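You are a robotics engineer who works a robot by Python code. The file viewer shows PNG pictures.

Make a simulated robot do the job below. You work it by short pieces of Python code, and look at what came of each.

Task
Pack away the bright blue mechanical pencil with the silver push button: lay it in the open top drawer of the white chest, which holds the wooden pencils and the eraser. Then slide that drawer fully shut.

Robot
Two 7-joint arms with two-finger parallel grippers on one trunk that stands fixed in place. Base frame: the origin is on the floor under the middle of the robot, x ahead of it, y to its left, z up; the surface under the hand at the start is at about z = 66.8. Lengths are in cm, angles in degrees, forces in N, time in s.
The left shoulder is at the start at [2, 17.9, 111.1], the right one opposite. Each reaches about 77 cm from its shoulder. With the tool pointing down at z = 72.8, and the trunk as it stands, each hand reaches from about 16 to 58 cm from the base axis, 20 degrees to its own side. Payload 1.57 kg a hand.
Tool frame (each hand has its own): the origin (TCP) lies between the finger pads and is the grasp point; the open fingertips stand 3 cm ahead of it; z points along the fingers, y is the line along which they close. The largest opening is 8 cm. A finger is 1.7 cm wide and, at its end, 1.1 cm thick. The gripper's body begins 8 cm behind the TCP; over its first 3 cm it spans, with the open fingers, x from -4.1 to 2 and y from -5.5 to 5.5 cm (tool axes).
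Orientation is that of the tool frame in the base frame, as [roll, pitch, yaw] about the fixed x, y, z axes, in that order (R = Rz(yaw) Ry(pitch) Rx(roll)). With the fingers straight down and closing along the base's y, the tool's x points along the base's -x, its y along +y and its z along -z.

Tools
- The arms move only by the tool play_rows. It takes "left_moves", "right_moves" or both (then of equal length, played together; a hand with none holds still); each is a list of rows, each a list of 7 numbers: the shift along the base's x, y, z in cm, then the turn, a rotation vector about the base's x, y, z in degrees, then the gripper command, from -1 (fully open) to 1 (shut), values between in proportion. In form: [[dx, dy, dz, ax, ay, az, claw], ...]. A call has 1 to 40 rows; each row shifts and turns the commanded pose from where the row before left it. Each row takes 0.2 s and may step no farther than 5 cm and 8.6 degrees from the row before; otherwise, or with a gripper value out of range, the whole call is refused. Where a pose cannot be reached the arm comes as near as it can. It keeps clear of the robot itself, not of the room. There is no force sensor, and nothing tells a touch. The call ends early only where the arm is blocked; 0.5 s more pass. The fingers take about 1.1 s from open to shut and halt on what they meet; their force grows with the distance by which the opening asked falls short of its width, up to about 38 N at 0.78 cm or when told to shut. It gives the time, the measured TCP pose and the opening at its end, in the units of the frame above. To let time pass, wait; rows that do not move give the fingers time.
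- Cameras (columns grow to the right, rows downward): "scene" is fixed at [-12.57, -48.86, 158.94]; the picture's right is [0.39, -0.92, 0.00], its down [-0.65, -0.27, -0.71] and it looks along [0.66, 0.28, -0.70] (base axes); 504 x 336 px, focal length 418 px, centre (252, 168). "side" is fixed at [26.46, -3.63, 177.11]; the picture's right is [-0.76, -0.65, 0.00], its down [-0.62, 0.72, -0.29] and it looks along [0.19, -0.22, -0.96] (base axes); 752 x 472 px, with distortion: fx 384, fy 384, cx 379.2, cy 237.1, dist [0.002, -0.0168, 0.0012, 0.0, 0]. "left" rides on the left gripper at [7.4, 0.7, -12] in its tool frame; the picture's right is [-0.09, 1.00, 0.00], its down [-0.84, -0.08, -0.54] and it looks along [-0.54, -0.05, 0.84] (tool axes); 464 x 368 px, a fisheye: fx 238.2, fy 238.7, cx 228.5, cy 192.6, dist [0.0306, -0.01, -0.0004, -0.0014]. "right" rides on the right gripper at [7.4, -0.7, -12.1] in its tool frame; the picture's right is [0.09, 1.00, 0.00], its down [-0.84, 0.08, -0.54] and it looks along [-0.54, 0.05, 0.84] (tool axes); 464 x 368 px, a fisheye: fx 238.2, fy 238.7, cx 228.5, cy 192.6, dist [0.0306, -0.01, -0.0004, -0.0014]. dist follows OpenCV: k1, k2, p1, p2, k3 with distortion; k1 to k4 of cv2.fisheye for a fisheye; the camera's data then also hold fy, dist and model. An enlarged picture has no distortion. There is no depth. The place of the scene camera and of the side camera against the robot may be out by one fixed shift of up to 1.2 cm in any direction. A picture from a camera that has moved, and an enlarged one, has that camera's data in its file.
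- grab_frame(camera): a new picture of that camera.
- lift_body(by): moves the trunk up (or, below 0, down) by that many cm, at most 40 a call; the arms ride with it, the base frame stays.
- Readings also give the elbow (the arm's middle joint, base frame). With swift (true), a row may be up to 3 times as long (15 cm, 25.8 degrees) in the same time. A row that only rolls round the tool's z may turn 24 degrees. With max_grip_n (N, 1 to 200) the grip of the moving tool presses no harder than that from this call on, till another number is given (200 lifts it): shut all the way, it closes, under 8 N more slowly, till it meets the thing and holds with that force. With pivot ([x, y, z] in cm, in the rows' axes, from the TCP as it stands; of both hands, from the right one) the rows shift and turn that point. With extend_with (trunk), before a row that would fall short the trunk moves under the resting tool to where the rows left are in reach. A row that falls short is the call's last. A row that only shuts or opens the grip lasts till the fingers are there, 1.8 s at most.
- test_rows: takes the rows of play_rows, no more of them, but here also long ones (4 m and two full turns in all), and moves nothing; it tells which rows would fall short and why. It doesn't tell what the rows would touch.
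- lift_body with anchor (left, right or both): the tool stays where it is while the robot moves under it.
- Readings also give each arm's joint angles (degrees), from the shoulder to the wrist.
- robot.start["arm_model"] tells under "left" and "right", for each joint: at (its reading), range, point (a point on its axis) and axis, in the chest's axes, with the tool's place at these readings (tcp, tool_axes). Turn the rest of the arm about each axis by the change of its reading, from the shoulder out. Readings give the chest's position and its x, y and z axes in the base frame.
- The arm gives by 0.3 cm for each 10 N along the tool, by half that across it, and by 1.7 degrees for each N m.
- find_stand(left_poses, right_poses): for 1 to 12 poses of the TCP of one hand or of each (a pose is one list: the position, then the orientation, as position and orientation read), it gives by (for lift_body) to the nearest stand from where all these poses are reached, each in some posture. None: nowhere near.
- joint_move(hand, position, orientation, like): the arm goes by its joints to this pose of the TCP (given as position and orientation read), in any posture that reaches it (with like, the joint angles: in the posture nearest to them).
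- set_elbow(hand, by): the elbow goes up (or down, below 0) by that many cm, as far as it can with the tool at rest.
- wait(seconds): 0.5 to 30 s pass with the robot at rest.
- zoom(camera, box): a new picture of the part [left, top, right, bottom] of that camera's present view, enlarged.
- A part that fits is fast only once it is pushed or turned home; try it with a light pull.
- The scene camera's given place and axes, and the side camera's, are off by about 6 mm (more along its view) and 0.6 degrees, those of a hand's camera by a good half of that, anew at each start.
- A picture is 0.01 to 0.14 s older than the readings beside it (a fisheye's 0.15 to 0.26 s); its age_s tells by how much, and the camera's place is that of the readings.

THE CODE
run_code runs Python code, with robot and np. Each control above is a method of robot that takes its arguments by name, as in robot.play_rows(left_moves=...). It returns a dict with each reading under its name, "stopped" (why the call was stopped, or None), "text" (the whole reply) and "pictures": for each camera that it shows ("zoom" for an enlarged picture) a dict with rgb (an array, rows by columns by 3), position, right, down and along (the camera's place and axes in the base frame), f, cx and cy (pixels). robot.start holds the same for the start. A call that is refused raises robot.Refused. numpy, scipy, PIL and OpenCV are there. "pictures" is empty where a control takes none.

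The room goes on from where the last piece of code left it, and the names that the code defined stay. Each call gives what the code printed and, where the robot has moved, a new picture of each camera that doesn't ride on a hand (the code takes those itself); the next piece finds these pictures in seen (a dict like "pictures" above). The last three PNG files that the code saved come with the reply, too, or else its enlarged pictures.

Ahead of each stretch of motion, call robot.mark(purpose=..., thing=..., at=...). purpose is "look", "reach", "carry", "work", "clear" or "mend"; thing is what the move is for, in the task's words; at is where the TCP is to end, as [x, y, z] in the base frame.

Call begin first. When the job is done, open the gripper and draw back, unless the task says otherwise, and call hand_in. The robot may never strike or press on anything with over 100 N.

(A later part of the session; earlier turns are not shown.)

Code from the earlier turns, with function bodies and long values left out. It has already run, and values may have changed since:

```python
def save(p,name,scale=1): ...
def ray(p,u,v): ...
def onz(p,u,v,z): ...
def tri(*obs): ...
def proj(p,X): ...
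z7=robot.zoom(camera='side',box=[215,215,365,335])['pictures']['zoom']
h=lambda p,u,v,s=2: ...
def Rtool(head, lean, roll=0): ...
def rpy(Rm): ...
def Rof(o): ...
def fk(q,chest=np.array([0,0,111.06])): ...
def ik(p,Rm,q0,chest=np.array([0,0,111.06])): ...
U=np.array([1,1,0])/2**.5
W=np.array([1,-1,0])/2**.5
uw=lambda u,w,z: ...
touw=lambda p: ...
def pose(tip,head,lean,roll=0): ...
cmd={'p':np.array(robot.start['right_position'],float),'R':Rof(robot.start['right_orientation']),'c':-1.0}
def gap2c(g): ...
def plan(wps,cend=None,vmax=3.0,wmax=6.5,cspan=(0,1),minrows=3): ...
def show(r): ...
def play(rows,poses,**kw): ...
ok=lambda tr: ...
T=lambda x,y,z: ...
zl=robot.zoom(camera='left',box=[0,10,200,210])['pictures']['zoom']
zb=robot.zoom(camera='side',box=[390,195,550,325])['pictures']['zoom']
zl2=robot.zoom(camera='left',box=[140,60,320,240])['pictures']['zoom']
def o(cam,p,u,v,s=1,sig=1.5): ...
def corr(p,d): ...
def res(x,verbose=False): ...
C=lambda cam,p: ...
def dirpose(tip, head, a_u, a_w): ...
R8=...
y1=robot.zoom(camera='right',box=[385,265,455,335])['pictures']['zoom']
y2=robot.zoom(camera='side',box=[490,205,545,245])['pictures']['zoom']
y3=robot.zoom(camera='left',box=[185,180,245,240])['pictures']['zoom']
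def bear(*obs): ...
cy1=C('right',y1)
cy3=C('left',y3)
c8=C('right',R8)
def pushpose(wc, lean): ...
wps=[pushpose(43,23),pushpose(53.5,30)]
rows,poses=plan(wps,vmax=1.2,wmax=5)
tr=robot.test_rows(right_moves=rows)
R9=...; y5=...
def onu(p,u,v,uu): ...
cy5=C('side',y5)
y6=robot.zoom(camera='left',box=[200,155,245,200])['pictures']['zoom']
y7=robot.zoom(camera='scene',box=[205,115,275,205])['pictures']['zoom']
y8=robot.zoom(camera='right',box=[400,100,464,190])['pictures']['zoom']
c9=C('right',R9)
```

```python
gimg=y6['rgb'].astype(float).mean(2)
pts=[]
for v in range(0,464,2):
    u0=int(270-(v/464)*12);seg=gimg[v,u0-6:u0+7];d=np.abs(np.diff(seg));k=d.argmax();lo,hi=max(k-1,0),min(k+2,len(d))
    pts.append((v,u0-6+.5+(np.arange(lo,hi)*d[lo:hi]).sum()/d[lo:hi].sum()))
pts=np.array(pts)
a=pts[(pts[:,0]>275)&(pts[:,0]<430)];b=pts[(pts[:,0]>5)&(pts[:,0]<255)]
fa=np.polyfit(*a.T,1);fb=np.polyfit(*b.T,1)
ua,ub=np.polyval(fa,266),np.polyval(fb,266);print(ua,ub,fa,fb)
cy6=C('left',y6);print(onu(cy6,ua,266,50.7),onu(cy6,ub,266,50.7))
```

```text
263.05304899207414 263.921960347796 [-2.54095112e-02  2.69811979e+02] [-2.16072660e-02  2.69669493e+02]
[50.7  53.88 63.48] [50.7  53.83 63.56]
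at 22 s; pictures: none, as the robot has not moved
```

```python
wps=[dirpose(uw(12.3,48,75.5),-45,0,28),dirpose(uw(12.3,41,82),-45,0,18)]
rows,poses=plan(wps,cend=-1.0,cspan=(.2,1),vmax=2.6,wmax=5)
tr=robot.test_rows(right_moves=rows);print(len(rows),tr['text'])
if ok(tr):
    robot.mark(purpose='clear',thing='top drawer of the white chest',at=[float(k) for k in wps[-1][0]])
    r=play(rows,poses)
    y9=robot.zoom(camera='left',box=[200,155,245,200])['pictures']['zoom'];save(y9,'y9.png',1)
    R10=robot.grab_frame(camera='right')['pictures']['right'];save(R10,'r10.png',2)
    y10=robot.zoom(camera='side',box=[200,60,560,340])['pictures']['zoom'];save(y10,'y10.png')
```

```text
8 every row is in reach
stopped None t 24.2 tcp [ 37.12 -19.69  84.91] tip [ 37.78 -20.34  82.06] tip uw [12.33 41.1  82.06] ori [179.9, 18.0, 135.1] gap 7.96
 err [ 0.09 -0.05  0.06] [ 0.07 -0.07  0.13] q [63.1, 51.8, -72.2, 124.2, 57.5, -102.9, 111.3] elbow [20.32, -39.19, 103.09] chest [0.01, 0.06, 111.13]
at 24 s; pictures: scene, side, y9.png, r10.png, y10.png
```

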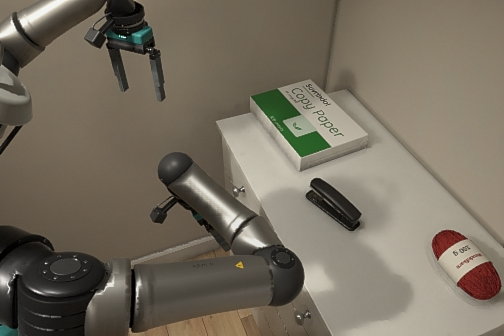

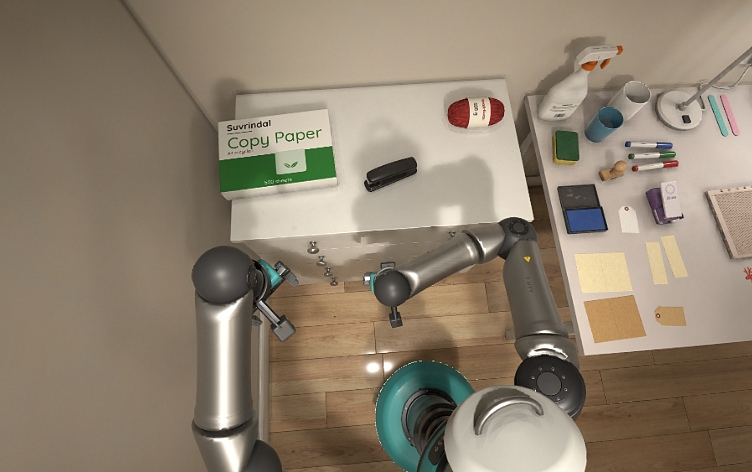

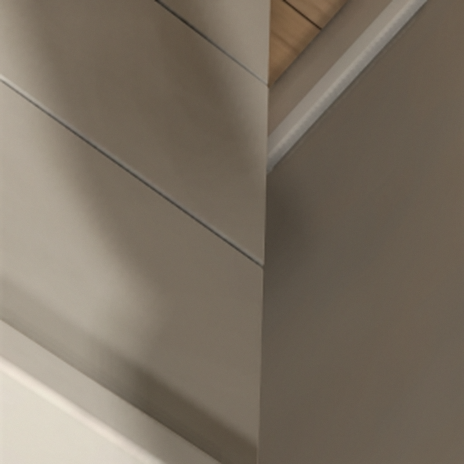

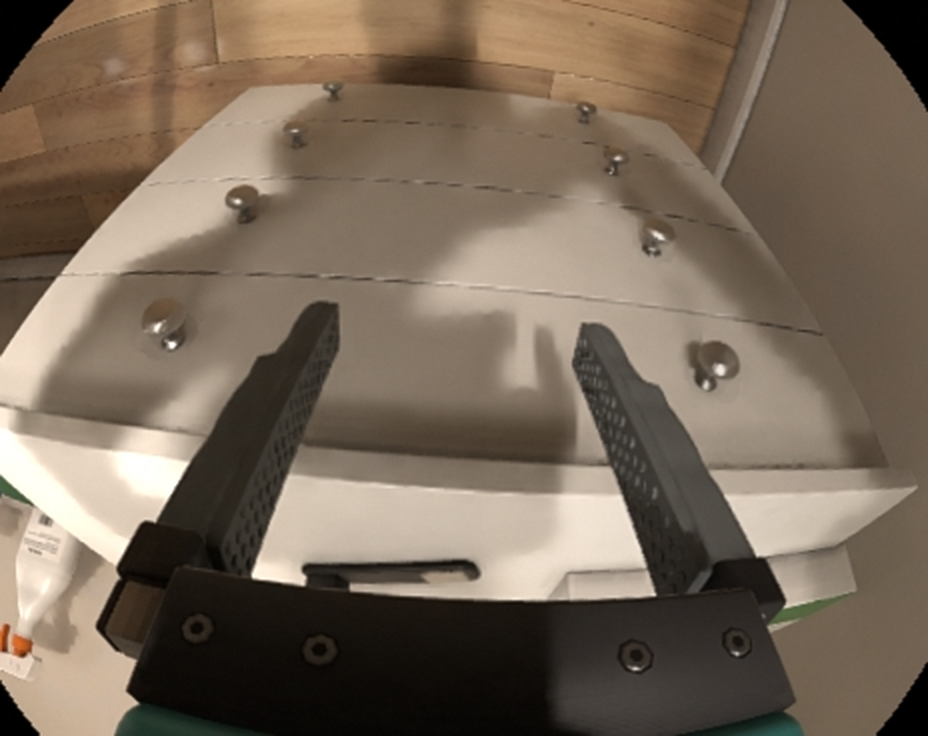

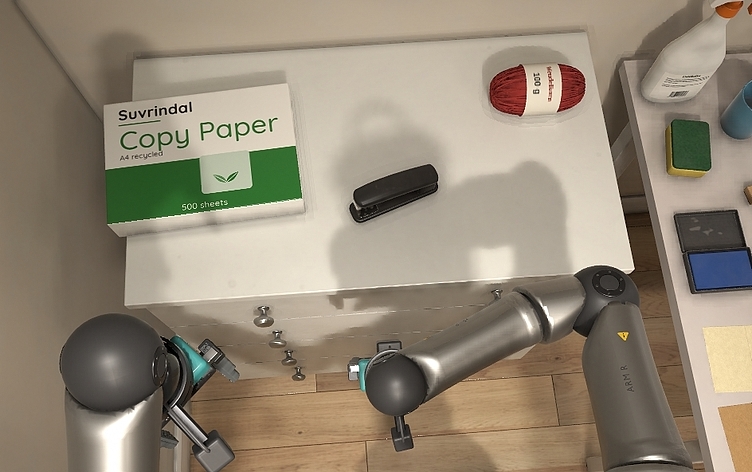

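Request:
hand_in()

```text
Handed in.
```

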